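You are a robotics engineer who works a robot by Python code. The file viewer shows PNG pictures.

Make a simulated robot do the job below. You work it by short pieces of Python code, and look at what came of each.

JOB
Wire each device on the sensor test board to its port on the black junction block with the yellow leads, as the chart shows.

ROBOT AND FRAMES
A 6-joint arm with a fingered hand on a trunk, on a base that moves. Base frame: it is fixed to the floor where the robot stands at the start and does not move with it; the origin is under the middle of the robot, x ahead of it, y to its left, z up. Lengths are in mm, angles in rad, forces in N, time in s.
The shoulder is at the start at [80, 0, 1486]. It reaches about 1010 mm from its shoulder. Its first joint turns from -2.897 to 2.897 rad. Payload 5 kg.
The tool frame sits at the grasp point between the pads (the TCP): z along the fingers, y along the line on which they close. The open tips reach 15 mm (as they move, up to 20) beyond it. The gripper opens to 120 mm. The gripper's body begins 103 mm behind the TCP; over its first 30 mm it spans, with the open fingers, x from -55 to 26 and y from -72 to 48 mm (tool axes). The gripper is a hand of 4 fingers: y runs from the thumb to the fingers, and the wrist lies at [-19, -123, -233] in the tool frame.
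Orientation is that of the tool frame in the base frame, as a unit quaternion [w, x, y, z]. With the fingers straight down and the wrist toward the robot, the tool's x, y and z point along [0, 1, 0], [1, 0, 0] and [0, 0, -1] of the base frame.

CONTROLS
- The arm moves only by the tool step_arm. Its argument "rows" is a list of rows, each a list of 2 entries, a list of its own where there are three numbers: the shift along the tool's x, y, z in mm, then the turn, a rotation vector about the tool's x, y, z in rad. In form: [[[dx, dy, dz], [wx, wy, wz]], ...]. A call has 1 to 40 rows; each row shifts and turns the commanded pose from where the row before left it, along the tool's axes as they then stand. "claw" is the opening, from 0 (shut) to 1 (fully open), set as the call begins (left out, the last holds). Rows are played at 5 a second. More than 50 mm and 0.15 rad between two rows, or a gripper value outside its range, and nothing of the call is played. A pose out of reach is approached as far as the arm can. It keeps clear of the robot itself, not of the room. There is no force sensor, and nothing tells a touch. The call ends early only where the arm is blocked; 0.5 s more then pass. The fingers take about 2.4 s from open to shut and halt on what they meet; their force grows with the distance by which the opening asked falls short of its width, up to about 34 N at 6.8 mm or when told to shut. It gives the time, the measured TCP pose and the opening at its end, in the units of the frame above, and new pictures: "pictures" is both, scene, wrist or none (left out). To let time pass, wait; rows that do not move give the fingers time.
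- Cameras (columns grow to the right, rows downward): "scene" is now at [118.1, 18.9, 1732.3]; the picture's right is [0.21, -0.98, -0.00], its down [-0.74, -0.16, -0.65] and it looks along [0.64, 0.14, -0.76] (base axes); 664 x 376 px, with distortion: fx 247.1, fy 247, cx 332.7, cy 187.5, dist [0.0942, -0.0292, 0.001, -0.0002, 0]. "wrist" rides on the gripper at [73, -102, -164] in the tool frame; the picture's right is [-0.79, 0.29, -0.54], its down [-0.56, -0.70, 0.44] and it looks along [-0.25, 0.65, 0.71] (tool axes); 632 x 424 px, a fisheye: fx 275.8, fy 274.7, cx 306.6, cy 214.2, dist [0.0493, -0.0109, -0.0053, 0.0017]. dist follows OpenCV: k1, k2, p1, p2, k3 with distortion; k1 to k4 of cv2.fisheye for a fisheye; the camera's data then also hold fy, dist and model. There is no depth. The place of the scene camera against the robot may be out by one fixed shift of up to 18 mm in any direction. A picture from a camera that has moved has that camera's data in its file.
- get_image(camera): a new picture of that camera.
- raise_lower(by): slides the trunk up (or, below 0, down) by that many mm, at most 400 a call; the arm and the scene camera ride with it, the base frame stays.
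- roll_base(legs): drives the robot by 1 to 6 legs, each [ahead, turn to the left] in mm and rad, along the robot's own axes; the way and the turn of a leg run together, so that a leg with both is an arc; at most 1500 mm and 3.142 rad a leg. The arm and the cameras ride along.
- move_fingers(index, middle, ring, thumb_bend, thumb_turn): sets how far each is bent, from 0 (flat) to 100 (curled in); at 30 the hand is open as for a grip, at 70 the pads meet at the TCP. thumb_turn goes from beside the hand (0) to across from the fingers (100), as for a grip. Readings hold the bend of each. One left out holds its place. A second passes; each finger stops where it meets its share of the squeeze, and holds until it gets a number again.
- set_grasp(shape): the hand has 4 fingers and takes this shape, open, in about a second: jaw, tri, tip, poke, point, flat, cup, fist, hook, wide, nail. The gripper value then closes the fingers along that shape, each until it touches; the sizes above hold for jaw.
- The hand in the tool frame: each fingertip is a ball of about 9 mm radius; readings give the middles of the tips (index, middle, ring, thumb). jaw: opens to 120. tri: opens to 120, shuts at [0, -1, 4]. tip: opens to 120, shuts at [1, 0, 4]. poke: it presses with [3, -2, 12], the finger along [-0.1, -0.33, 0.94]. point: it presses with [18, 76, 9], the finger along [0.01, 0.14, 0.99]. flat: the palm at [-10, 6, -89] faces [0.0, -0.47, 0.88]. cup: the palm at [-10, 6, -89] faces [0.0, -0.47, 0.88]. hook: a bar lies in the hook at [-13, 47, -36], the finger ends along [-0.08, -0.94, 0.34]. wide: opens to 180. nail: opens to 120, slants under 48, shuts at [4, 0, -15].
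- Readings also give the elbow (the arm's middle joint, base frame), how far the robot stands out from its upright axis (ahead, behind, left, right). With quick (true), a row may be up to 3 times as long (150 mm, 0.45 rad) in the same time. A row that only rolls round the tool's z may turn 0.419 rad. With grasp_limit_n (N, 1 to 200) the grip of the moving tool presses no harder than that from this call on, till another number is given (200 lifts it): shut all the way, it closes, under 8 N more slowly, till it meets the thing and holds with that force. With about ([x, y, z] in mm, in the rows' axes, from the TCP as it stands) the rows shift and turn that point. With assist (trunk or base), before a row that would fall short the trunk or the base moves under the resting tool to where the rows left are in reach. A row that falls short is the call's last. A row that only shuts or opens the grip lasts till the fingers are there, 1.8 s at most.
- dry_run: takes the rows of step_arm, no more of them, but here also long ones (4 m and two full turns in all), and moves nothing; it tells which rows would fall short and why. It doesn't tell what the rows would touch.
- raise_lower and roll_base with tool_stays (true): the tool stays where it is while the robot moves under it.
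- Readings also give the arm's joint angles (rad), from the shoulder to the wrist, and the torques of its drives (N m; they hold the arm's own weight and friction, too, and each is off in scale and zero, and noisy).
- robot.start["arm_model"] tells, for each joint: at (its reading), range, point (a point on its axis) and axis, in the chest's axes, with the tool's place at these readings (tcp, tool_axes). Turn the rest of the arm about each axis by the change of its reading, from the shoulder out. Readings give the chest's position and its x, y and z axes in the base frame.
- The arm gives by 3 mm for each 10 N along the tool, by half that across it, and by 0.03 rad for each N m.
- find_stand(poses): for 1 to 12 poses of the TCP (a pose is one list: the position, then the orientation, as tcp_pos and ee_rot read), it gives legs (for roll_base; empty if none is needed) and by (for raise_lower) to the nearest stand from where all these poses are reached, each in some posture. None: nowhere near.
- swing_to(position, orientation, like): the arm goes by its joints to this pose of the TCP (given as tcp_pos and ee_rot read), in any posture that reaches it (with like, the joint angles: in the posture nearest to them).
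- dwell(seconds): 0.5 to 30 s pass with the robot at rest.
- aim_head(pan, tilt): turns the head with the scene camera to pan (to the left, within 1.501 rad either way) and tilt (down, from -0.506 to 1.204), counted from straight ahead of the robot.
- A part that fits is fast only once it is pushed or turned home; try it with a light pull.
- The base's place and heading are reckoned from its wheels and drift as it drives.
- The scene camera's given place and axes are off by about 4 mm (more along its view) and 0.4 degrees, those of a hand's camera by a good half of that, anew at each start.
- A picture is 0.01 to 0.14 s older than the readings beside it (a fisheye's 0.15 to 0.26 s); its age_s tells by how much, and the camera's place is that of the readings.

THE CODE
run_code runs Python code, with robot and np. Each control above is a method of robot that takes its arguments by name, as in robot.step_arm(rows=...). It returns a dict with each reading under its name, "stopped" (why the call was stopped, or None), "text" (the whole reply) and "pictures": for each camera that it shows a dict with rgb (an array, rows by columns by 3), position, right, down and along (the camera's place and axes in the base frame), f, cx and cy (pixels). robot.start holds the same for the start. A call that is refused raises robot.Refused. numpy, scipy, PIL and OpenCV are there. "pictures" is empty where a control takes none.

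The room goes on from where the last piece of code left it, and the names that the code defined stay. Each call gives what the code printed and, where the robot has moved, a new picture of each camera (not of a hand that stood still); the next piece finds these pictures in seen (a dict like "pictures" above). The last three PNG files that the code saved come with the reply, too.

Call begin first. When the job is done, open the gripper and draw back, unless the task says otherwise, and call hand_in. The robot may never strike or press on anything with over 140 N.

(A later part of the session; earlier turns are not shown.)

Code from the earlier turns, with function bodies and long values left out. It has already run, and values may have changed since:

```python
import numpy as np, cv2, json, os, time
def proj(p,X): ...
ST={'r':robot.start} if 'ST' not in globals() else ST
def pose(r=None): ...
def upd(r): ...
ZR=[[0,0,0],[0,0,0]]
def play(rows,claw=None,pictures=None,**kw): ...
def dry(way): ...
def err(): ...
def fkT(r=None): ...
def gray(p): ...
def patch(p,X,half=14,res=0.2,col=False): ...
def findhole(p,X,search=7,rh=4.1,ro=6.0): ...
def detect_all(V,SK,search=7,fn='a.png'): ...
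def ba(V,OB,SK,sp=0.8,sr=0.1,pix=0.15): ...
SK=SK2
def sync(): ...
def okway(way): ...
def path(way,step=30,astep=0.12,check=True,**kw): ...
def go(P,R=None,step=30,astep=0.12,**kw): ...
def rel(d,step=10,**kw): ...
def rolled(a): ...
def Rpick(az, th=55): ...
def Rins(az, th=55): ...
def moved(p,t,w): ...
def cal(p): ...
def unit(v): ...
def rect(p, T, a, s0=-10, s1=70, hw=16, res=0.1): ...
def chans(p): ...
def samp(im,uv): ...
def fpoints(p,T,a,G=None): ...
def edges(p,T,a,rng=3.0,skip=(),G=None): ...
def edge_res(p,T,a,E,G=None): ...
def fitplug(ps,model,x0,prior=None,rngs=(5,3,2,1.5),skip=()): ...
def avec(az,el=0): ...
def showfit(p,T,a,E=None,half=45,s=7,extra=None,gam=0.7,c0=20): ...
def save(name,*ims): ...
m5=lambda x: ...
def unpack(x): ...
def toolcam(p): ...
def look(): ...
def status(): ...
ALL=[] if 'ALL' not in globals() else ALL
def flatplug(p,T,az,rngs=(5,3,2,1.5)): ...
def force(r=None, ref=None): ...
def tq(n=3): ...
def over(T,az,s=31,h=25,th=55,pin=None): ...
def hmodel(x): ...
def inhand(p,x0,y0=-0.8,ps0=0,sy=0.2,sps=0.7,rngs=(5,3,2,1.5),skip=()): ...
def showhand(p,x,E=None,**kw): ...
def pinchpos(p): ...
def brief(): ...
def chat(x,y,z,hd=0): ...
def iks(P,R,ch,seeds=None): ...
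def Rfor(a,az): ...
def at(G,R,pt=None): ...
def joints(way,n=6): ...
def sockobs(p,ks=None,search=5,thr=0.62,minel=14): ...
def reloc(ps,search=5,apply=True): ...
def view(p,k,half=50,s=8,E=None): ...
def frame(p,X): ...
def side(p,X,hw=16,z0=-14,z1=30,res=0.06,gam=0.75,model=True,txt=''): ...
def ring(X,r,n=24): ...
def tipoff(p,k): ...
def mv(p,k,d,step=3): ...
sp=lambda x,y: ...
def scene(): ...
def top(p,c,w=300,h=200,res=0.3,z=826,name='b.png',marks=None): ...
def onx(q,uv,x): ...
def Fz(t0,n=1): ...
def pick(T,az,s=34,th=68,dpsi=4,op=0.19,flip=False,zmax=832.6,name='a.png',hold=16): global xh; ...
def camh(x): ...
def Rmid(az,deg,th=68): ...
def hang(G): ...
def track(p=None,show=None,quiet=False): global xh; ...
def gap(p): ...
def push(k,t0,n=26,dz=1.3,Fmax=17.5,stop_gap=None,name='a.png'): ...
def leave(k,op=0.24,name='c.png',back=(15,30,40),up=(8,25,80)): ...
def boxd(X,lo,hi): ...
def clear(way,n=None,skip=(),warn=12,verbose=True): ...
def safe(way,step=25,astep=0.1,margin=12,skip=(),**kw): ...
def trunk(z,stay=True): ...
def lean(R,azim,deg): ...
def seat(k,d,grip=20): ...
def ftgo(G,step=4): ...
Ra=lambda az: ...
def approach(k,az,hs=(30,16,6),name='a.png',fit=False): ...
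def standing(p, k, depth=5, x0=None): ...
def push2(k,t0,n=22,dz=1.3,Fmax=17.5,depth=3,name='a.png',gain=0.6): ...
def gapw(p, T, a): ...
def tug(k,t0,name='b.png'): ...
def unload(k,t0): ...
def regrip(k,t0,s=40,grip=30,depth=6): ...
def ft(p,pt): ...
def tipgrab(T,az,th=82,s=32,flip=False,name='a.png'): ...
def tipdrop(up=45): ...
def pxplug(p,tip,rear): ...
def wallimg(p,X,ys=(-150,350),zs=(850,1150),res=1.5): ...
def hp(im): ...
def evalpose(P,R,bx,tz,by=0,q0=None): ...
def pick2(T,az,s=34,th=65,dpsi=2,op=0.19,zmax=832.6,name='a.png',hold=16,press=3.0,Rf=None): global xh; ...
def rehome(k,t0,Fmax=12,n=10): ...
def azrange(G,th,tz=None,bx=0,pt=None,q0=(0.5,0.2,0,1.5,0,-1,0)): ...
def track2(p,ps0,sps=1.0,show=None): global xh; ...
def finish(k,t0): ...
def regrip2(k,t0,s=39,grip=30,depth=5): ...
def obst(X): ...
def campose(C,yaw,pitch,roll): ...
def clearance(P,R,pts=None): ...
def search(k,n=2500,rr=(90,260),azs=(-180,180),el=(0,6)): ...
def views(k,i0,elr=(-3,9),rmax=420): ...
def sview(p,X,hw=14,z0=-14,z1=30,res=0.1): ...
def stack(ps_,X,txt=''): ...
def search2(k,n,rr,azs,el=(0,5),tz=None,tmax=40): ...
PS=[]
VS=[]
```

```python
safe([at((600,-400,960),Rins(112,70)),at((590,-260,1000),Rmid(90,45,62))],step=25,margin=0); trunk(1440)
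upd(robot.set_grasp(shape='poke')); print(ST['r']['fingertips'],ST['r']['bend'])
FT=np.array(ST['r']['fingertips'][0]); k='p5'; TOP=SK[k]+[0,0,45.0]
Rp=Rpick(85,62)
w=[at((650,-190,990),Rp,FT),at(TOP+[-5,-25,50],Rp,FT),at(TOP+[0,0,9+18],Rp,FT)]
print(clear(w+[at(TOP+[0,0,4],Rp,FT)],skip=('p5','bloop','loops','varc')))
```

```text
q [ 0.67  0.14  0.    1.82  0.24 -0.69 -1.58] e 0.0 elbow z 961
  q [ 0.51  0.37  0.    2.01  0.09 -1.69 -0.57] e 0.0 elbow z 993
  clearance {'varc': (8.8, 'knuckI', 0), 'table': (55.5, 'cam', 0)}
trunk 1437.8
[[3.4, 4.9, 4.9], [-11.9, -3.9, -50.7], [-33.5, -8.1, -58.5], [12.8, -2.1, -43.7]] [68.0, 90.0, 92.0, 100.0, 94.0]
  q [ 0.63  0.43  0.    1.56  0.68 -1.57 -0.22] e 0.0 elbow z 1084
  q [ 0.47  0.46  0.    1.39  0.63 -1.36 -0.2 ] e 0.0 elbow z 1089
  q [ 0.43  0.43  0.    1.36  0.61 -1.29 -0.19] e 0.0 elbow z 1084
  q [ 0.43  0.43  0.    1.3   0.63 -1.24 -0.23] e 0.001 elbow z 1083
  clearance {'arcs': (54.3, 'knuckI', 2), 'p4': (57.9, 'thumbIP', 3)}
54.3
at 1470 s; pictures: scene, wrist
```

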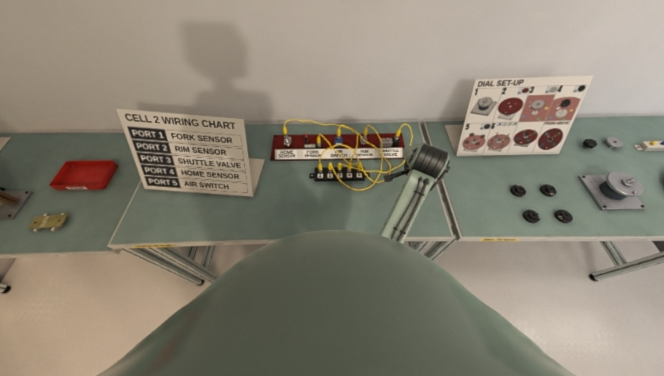

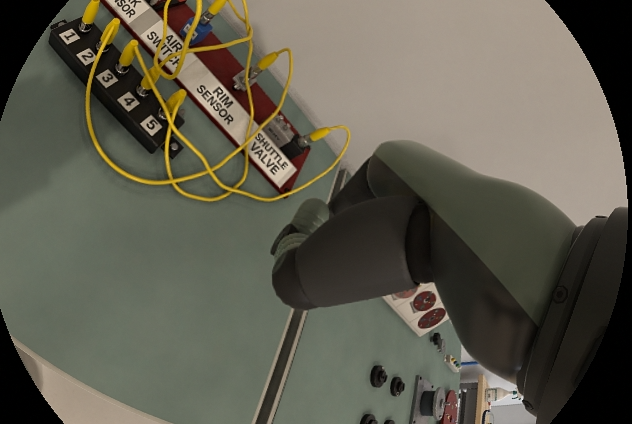

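```python
upd(robot.move_fingers(thumb_bend=35,thumb_turn=100)); print(ST['r']['fingertips'],ST['r']['bend'])
FT=np.array(ST['r']['fingertips'][0])
w=[at((650,-190,990),Rp,FT),at(TOP+[-5,-25,50],Rp,FT),at(TOP+[0,0,9+14],Rp,FT)]
safe(w,step=15,margin=10,skip=('p5','bloop','loops','varc'))
p=look(); print(ST['r']['fingertips'][0],p['P']+p['R']@np.array(ST['r']['fingertips'][0]),TOP)
def showp5(p,s=7,half=48):
    c=proj(p,TOP+[0,0,-6]); x0,y0=int(c[0]-half),int(c[1]-half)
    im=cv2.resize(p['rgb'][y0:y0+2*half,x0:x0+2*half],None,fx=s,fy=s,interpolation=cv2.INTER_CUBIC)
    f=p['P']+p['R']@np.array(ST['r']['fingertips'][0]); v=unit(f-p['position']); e1=unit(np.cross(v,[0,0,1.])); e2=np.cross(v,e1); t=np.linspace(0,6.28,30)[:,None]
    for pts,col in ((ring(TOP,4.5,16),(255,0,0)),(ring(SK['p5'],8,20),(0,255,0)),(f+9*(np.cos(t)*e1+np.sin(t)*e2),(0,255,255))):
        for u in proj(p,pts): cv2.circle(im,(int((u[0]-x0+.5)*s),int((u[1]-y0+.5)*s)),1,col,-1)
    return im
save('a.png',showp5(p))
s=scene(); save('b.png',cv2.resize(s['rgb'][90:220,280:440],None,fx=6,fy=6,interpolation=cv2.INTER_CUBIC))
```

```text
[[3.4, 0.6, 3.3], [-12.5, -3.1, -54.8], [-33.3, -9.0, -64.4], [5.5, -28.2, -4.1]] [71.0, 93.0, 95.0, 48.0, 100.0]
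  q [ 0.62  0.44  0.    1.55  0.68 -1.56 -0.22] e 0.0 elbow z 1086
  q [ 0.47  0.47  0.    1.37  0.63 -1.35 -0.2 ] e 0.0 elbow z 1091
  q [ 0.42  0.44  0.    1.33  0.62 -1.27 -0.2 ] e 0.0 elbow z 1086
  clearance {'arcs': (50.0, 'knuckI', 2)}
[3.4, 0.6, 3.3] [ 715.082 -104.186  918.113] [ 716.128 -104.62   895.412]
at 1476 s; pictures: scene, wrist, a.png, b.png
```

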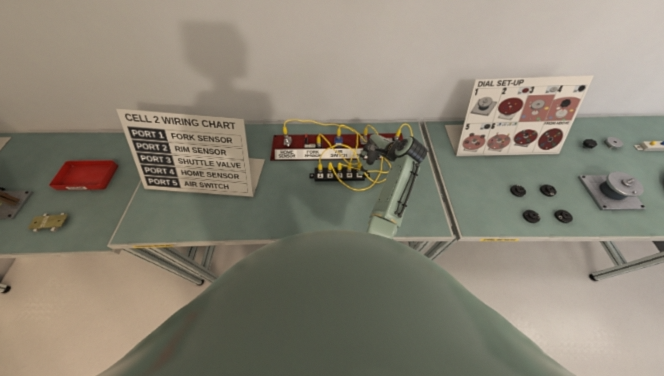

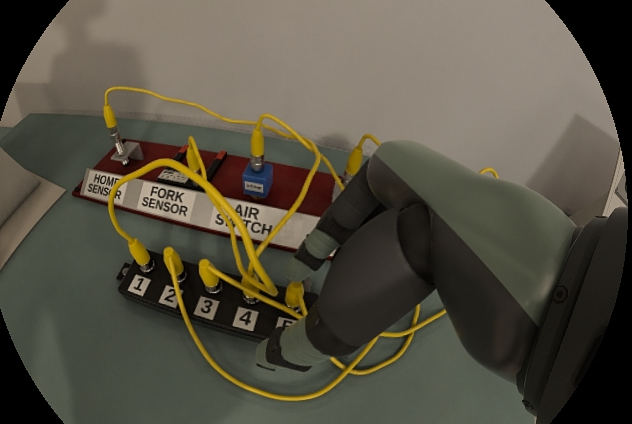

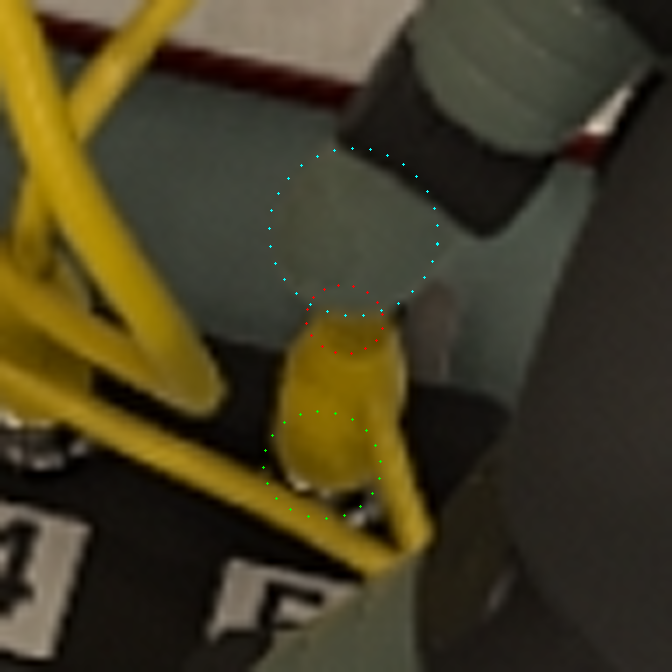

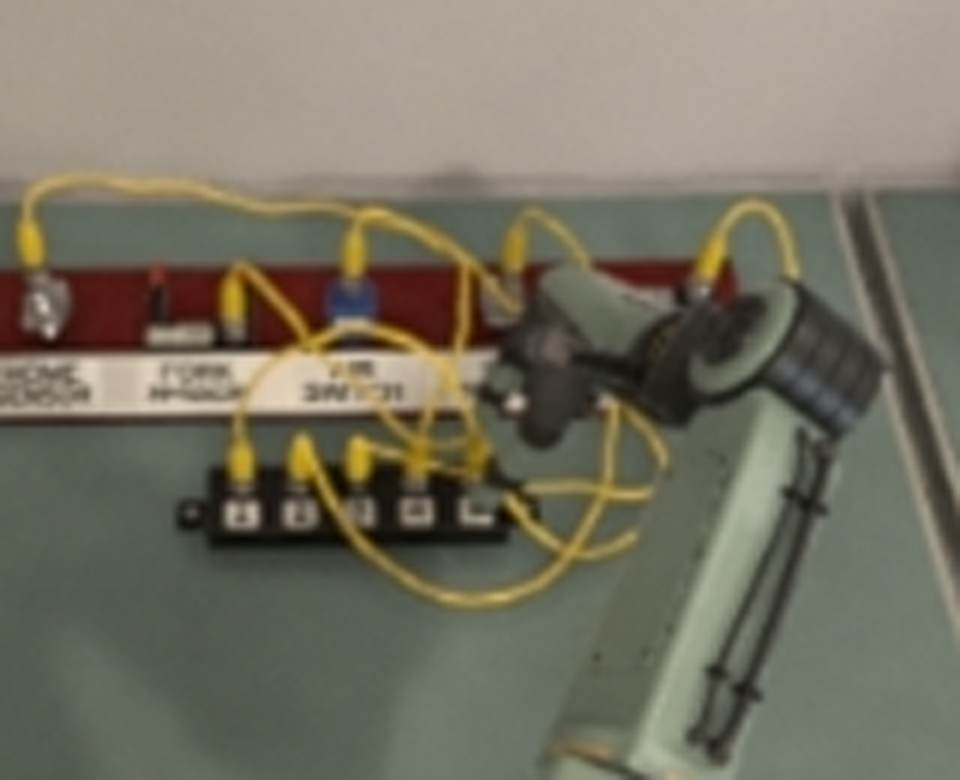

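```python
rel([0.6,0,-9],step=4); t0=tq(3); fr=[]
for i in range(16):
    rel([0,0,-1.3]); F=force(ref=t0); p=look(); f=p['P']+p['R']@np.array(ST['r']['fingertips'][0])
    print(i,F.round(1),(f-TOP).round(1),ST['r']['fingertips'][0]); fr.append(showp5(p,s=4))
    if F[2]>14.5 or np.hypot(*(f-TOP)[:2])>4.5 or (f-TOP)[2]<5: break
save('a.png',*[fr[j] for j in np.unique(np.linspace(0,len(fr)-1,4).round().astype(int))])
```

```text
0 [-0.4  0.  -0.2] [ 0.2  0.8 13.3] [3.4, 0.6, 3.3]
1 [-0.4 -0.1  0.1] [ 0.2  0.9 11.5] [3.4, 0.6, 3.3]
2 [-0.2 -0.  -0.5] [-0.1  1.  10.1] [3.4, 0.6, 3.3]
3 [-0.3 -0.4  0. ] [-0.3  0.5 10.6] [3.4, 0.6, 3.3]
4 [1.2 0.3 1.7] [0.6 0.3 9.1] [3.4, 0.6, 3.3]
5 [1.2 0.6 3.5] [0.7 0.1 8.9] [3.4, 0.6, 3.3]
6 [0.8 0.  5.4] [1.  0.7 9. ] [4.2, 0.8, 3.3]
7 [ 0.7 -0.2  6.6] [-1.2  0.6  8.7] [3.7, -1.6, 3.0]
8 [1.6 0.3 7.5] [-2.7  0.7  9.3] [3.6, -2.4, 3.2]
9 [3.4 0.8 9. ] [-3.   1.2 10.1] [4.4, -3.2, 2.5]
10 [ 2.4  0.4 11.6] [-2.6  1.   9.9] [4.4, -3.0, 2.4]
11 [ 3.1  0.7 12.5] [-2.3  1.   9.8] [4.4, -3.0, 2.4]
12 [ 4.8 -0.5 13.9] [-2.6  1.2  9.5] [4.4, -4.1, 1.7]
13 [ 6.3  0.6 15.1] [-2.9  1.1  9.4] [4.4, -4.3, 1.7]
at 1484 s; pictures: scene, wrist, a.png
```

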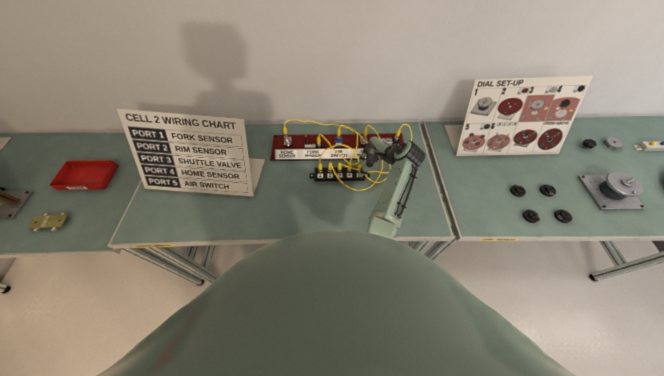

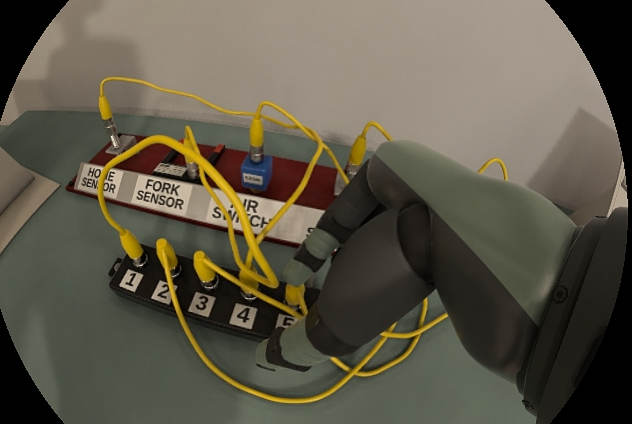

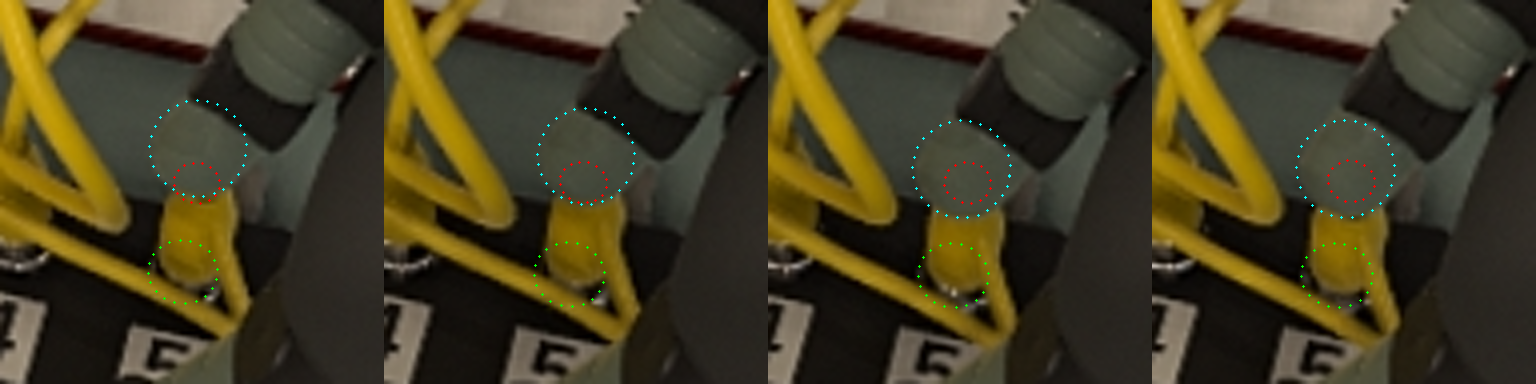

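```python
rel([0,0,14],step=3); rel([0,0,15],step=8)
safe([at(TOP+[-10,-40,70],Rp,FT),at((630,-200,1000),Rp,FT)],step=15,margin=10,skip=('p5','bloop','loops','varc'))
upd(robot.set_grasp(shape='nail')); play([ZR]*2,claw=0.24)
safe([at((570,-210,990),Rmid(100,50,65))],step=25,margin=5); trunk(1360)
safe([at((565,-190,930),Rins(110,68)),at((570,-190,884),Rins(110,68))],step=20,margin=5)
PS2=[]
for i in range(14): rel([0,-0.8,0.25*(-1)**i]); PS2.append(look())
save('a.png',*[stack(PS2,SK[k_],k_+' after') for k_ in ('p3','p4','p5')],stack(PS,SK['p5'],'p5 before'))
```

```text
q [ 0.5   0.48  0.    1.4   0.63 -1.4  -0.19] e 0.0 elbow z 1095
  q [ 0.66  0.43  0.    1.6   0.7  -1.61 -0.22] e 0.0 elbow z 1083
  clearance {'arcs': (54.7, 'knuckI', 0)}
  q [ 0.43  0.13  0.    2.03  0.06 -1.4  -0.74] e 0.0 elbow z 1039
  clearance {'varc': (44.4, 'ipip', 0)}
trunk 1364.0
  q [ 0.17 -0.15  0.    2.06 -0.54 -0.74 -0.8 ] e 0.0 elbow z 955
  q [ 0.16 -0.16  0.    1.93 -0.64 -0.63 -0.67] e 0.0 elbow z 955
  clearance {'loops': (14.5, 'ipip', 1), 'table': (34.5, 'cam', 1)}
at 1506 s; pictures: scene, wrist, a.png
```

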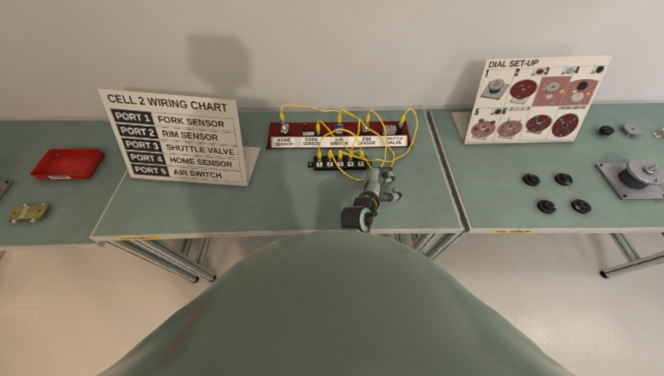

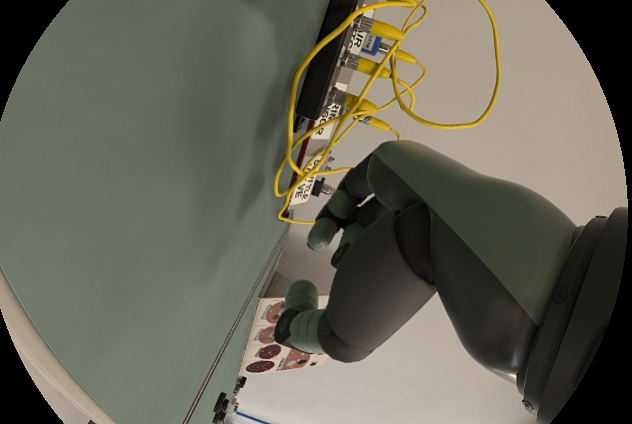

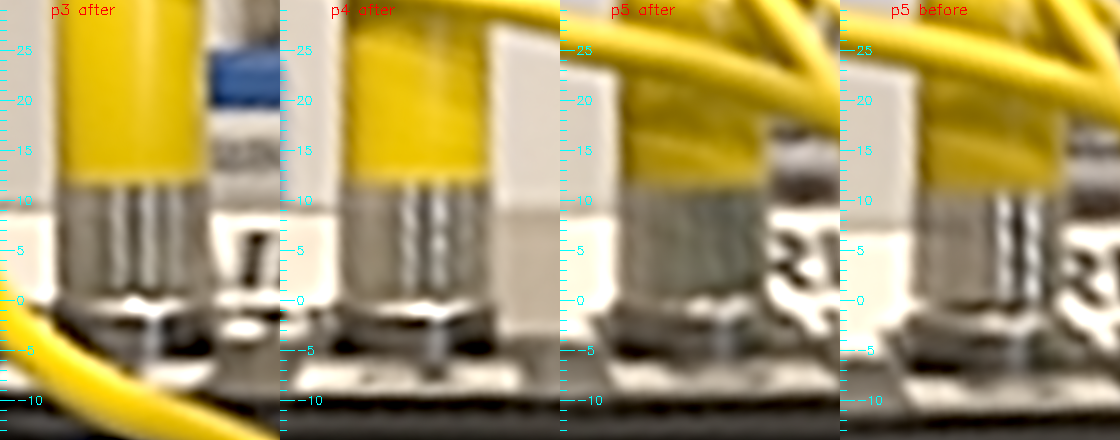

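```python
safe([at((560,-180,940),Rins(110,68)),at((560,100,950),Rins(120,68)),at((630,120,890),Rins(128,68))],step=25,margin=5)
LS=[]
for i in range(12): rel([0,0.8,0.25*(-1)**i]); LS.append(look())
safe([at((690,150,925),Rins(135,68))],step=15,margin=5)
LS2=[]
for i in range(12): rel([0.5,0.5,0.25*(-1)**i]); LS2.append(look())
print(LS[0]['position'],LS2[0]['position'])
save('a.png',stack(LS,SK['p1'],'p1'),stack(LS,SK['p2'],'p2'),stack(LS2,SK['fork'],'fork'),stack(LS2,SK['home'],'home'),stack(LS2,SK['air'],'air'))
```

```text
q [ 0.14 -0.16  0.    2.1  -0.56 -0.78 -0.79] e 0.0 elbow z 956
  q [-0.63 -0.05  0.    2.02 -1.03 -1.2  -0.35] e 0.0 elbow z 955
  q [-0.53  0.03  0.    1.76 -0.98 -0.91 -0.32] e 0.0 elbow z 958
  clearance {'loops': (24.8, 'ipip', 0), 'table': (39.5, 'cam', 2)}
  q [-0.47  0.15  0.    1.71 -0.79 -0.82 -0.54] e 0.0 elbow z 967
  clearance {'loops': (43.8, 'thumbIP', 0), 'bloop': (55.4, 'thumbIP', 0), 'table': (57.0, 'cam', 0)}
[451.045 186.914 881.16 ] [506.719 198.309 915.778]
at 1524 s; pictures: scene, wrist, a.png
```

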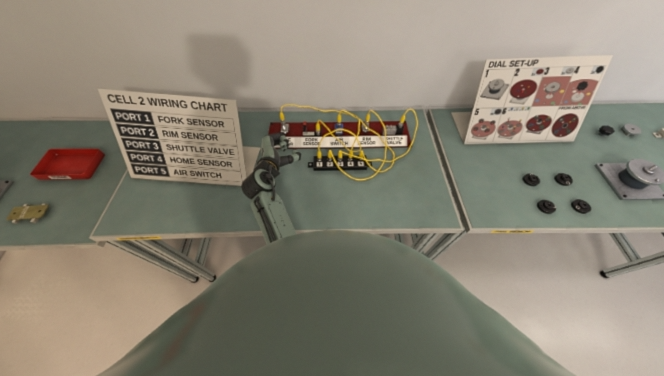

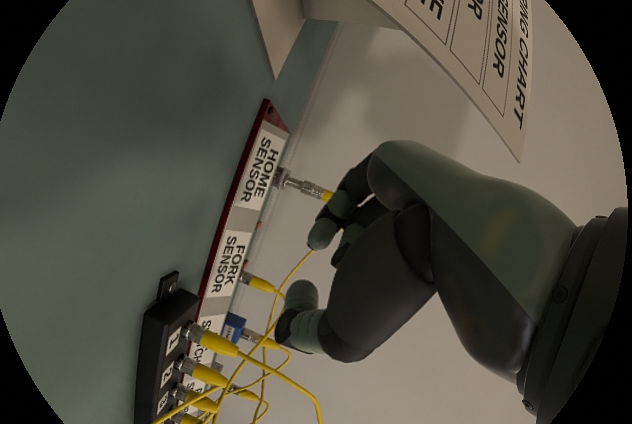

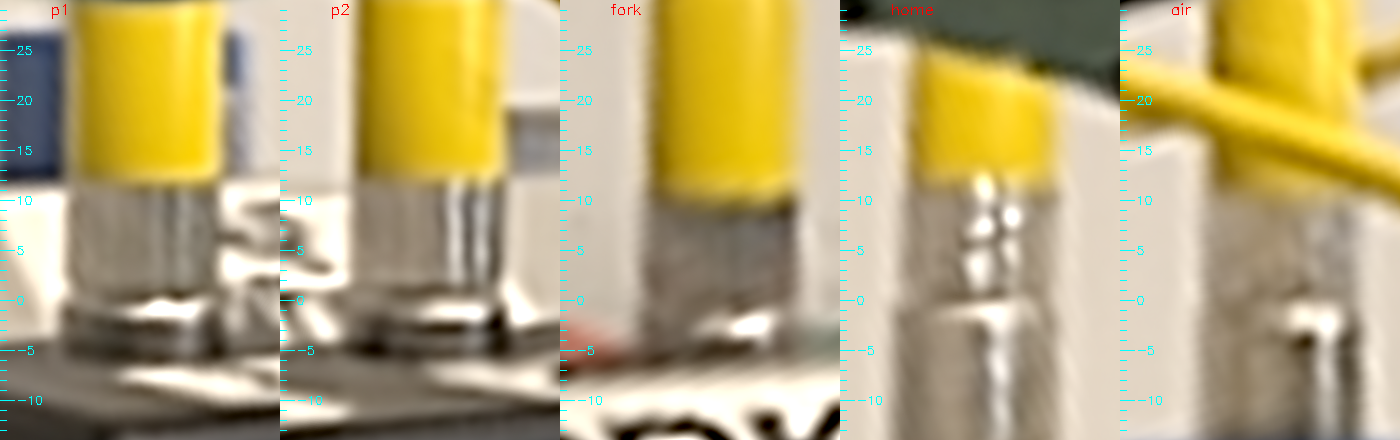

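```python
safe([at((600,130,980),Rins(120,68)),at((580,60,1060),Rmid(100,50,65))],step=25,margin=8); trunk(1486)
safe([at((590,-150,1060),Rmid(60,15,65))],step=25,margin=8); p=look()
top(p,(790,-60),w=680,h=400,res=0.55,z=880,name='a.png')
safe([at((520,150,1120),Rmid(100,40,65)),at((440,330,1150),Rmid(110,45,65))],step=30,margin=20)
upd(robot.set_grasp(shape='jaw')); play([ZR]*3,claw=1.0,grasp_limit_n=200); robot.dwell(seconds=4)
s=scene(); save('b.png',cv2.resize(s['rgb'][100:230,110:450],None,fx=4,fy=4,interpolation=cv2.INTER_CUBIC)); print(ST['r']['opening'],pose()[0])
```

```text
q [-0.63  0.09  0.    1.95 -1.01 -1.24 -0.42] e 0.0 elbow z 962
  q [-0.28  0.35  0.    2.25 -0.44 -1.91 -0.34] e 0.0 elbow z 994
  clearance {'bloop': (56.8, 'ipip', 1)}
trunk 1482.1
  q [ 0.36  0.18  0.    2.06  0.04 -1.58  0.23] e 0.0 elbow z 1088
  clearance {'bloop': (53.8, 'ipip', 0)}
  q [-0.47  0.19  0.    2.29 -0.4  -1.87 -0.03] e 0.0 elbow z 1090
  q [-0.97  0.35  0.    2.16 -0.68 -1.99  0.06] e 0.0 elbow z 1112
  clearance {}
118.6 [ 445.634  323.792 1135.5  ]
at 1542 s; pictures: scene, wrist, a.png, b.png
```

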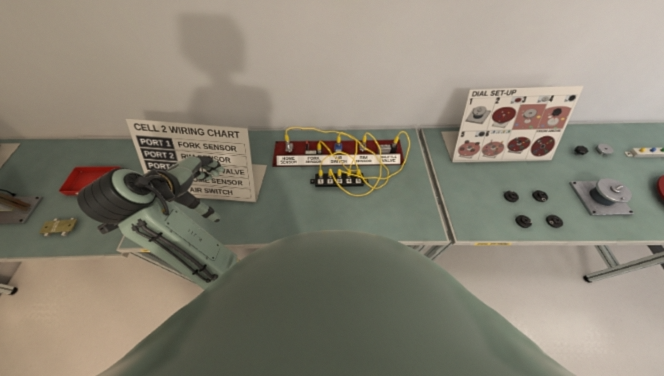

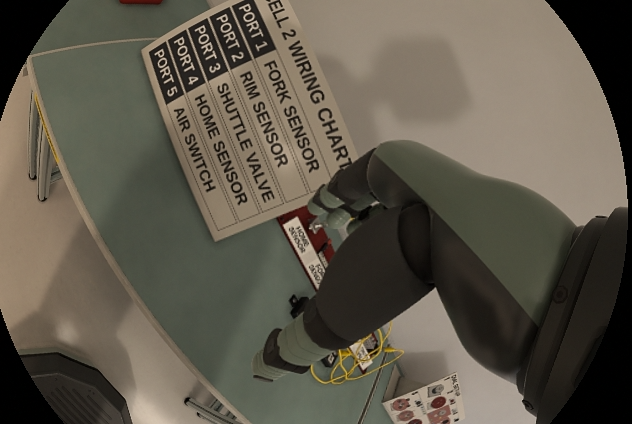

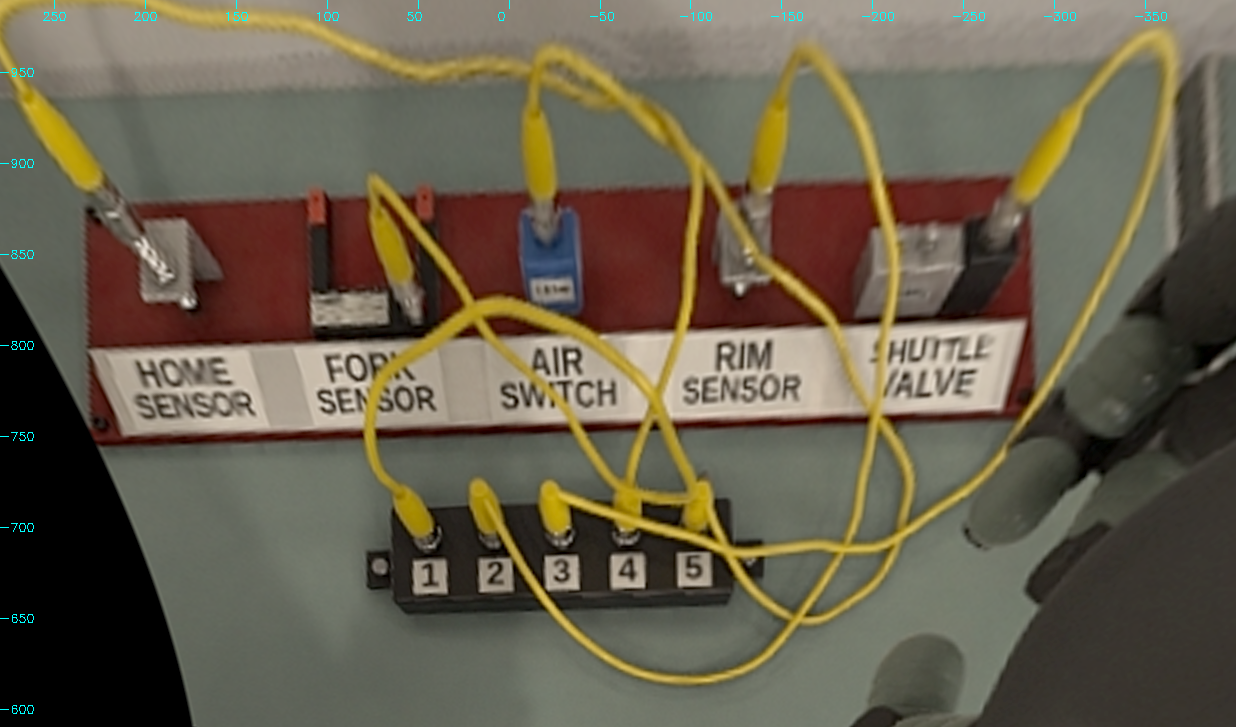

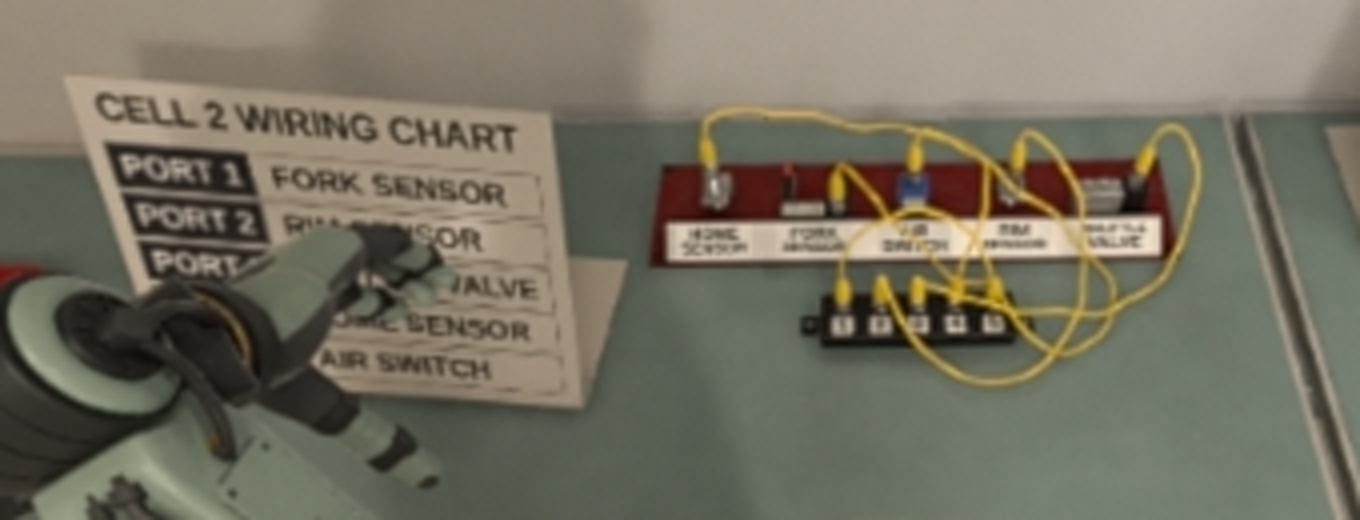

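Request:
hand_in()

```text
Handed in.
```

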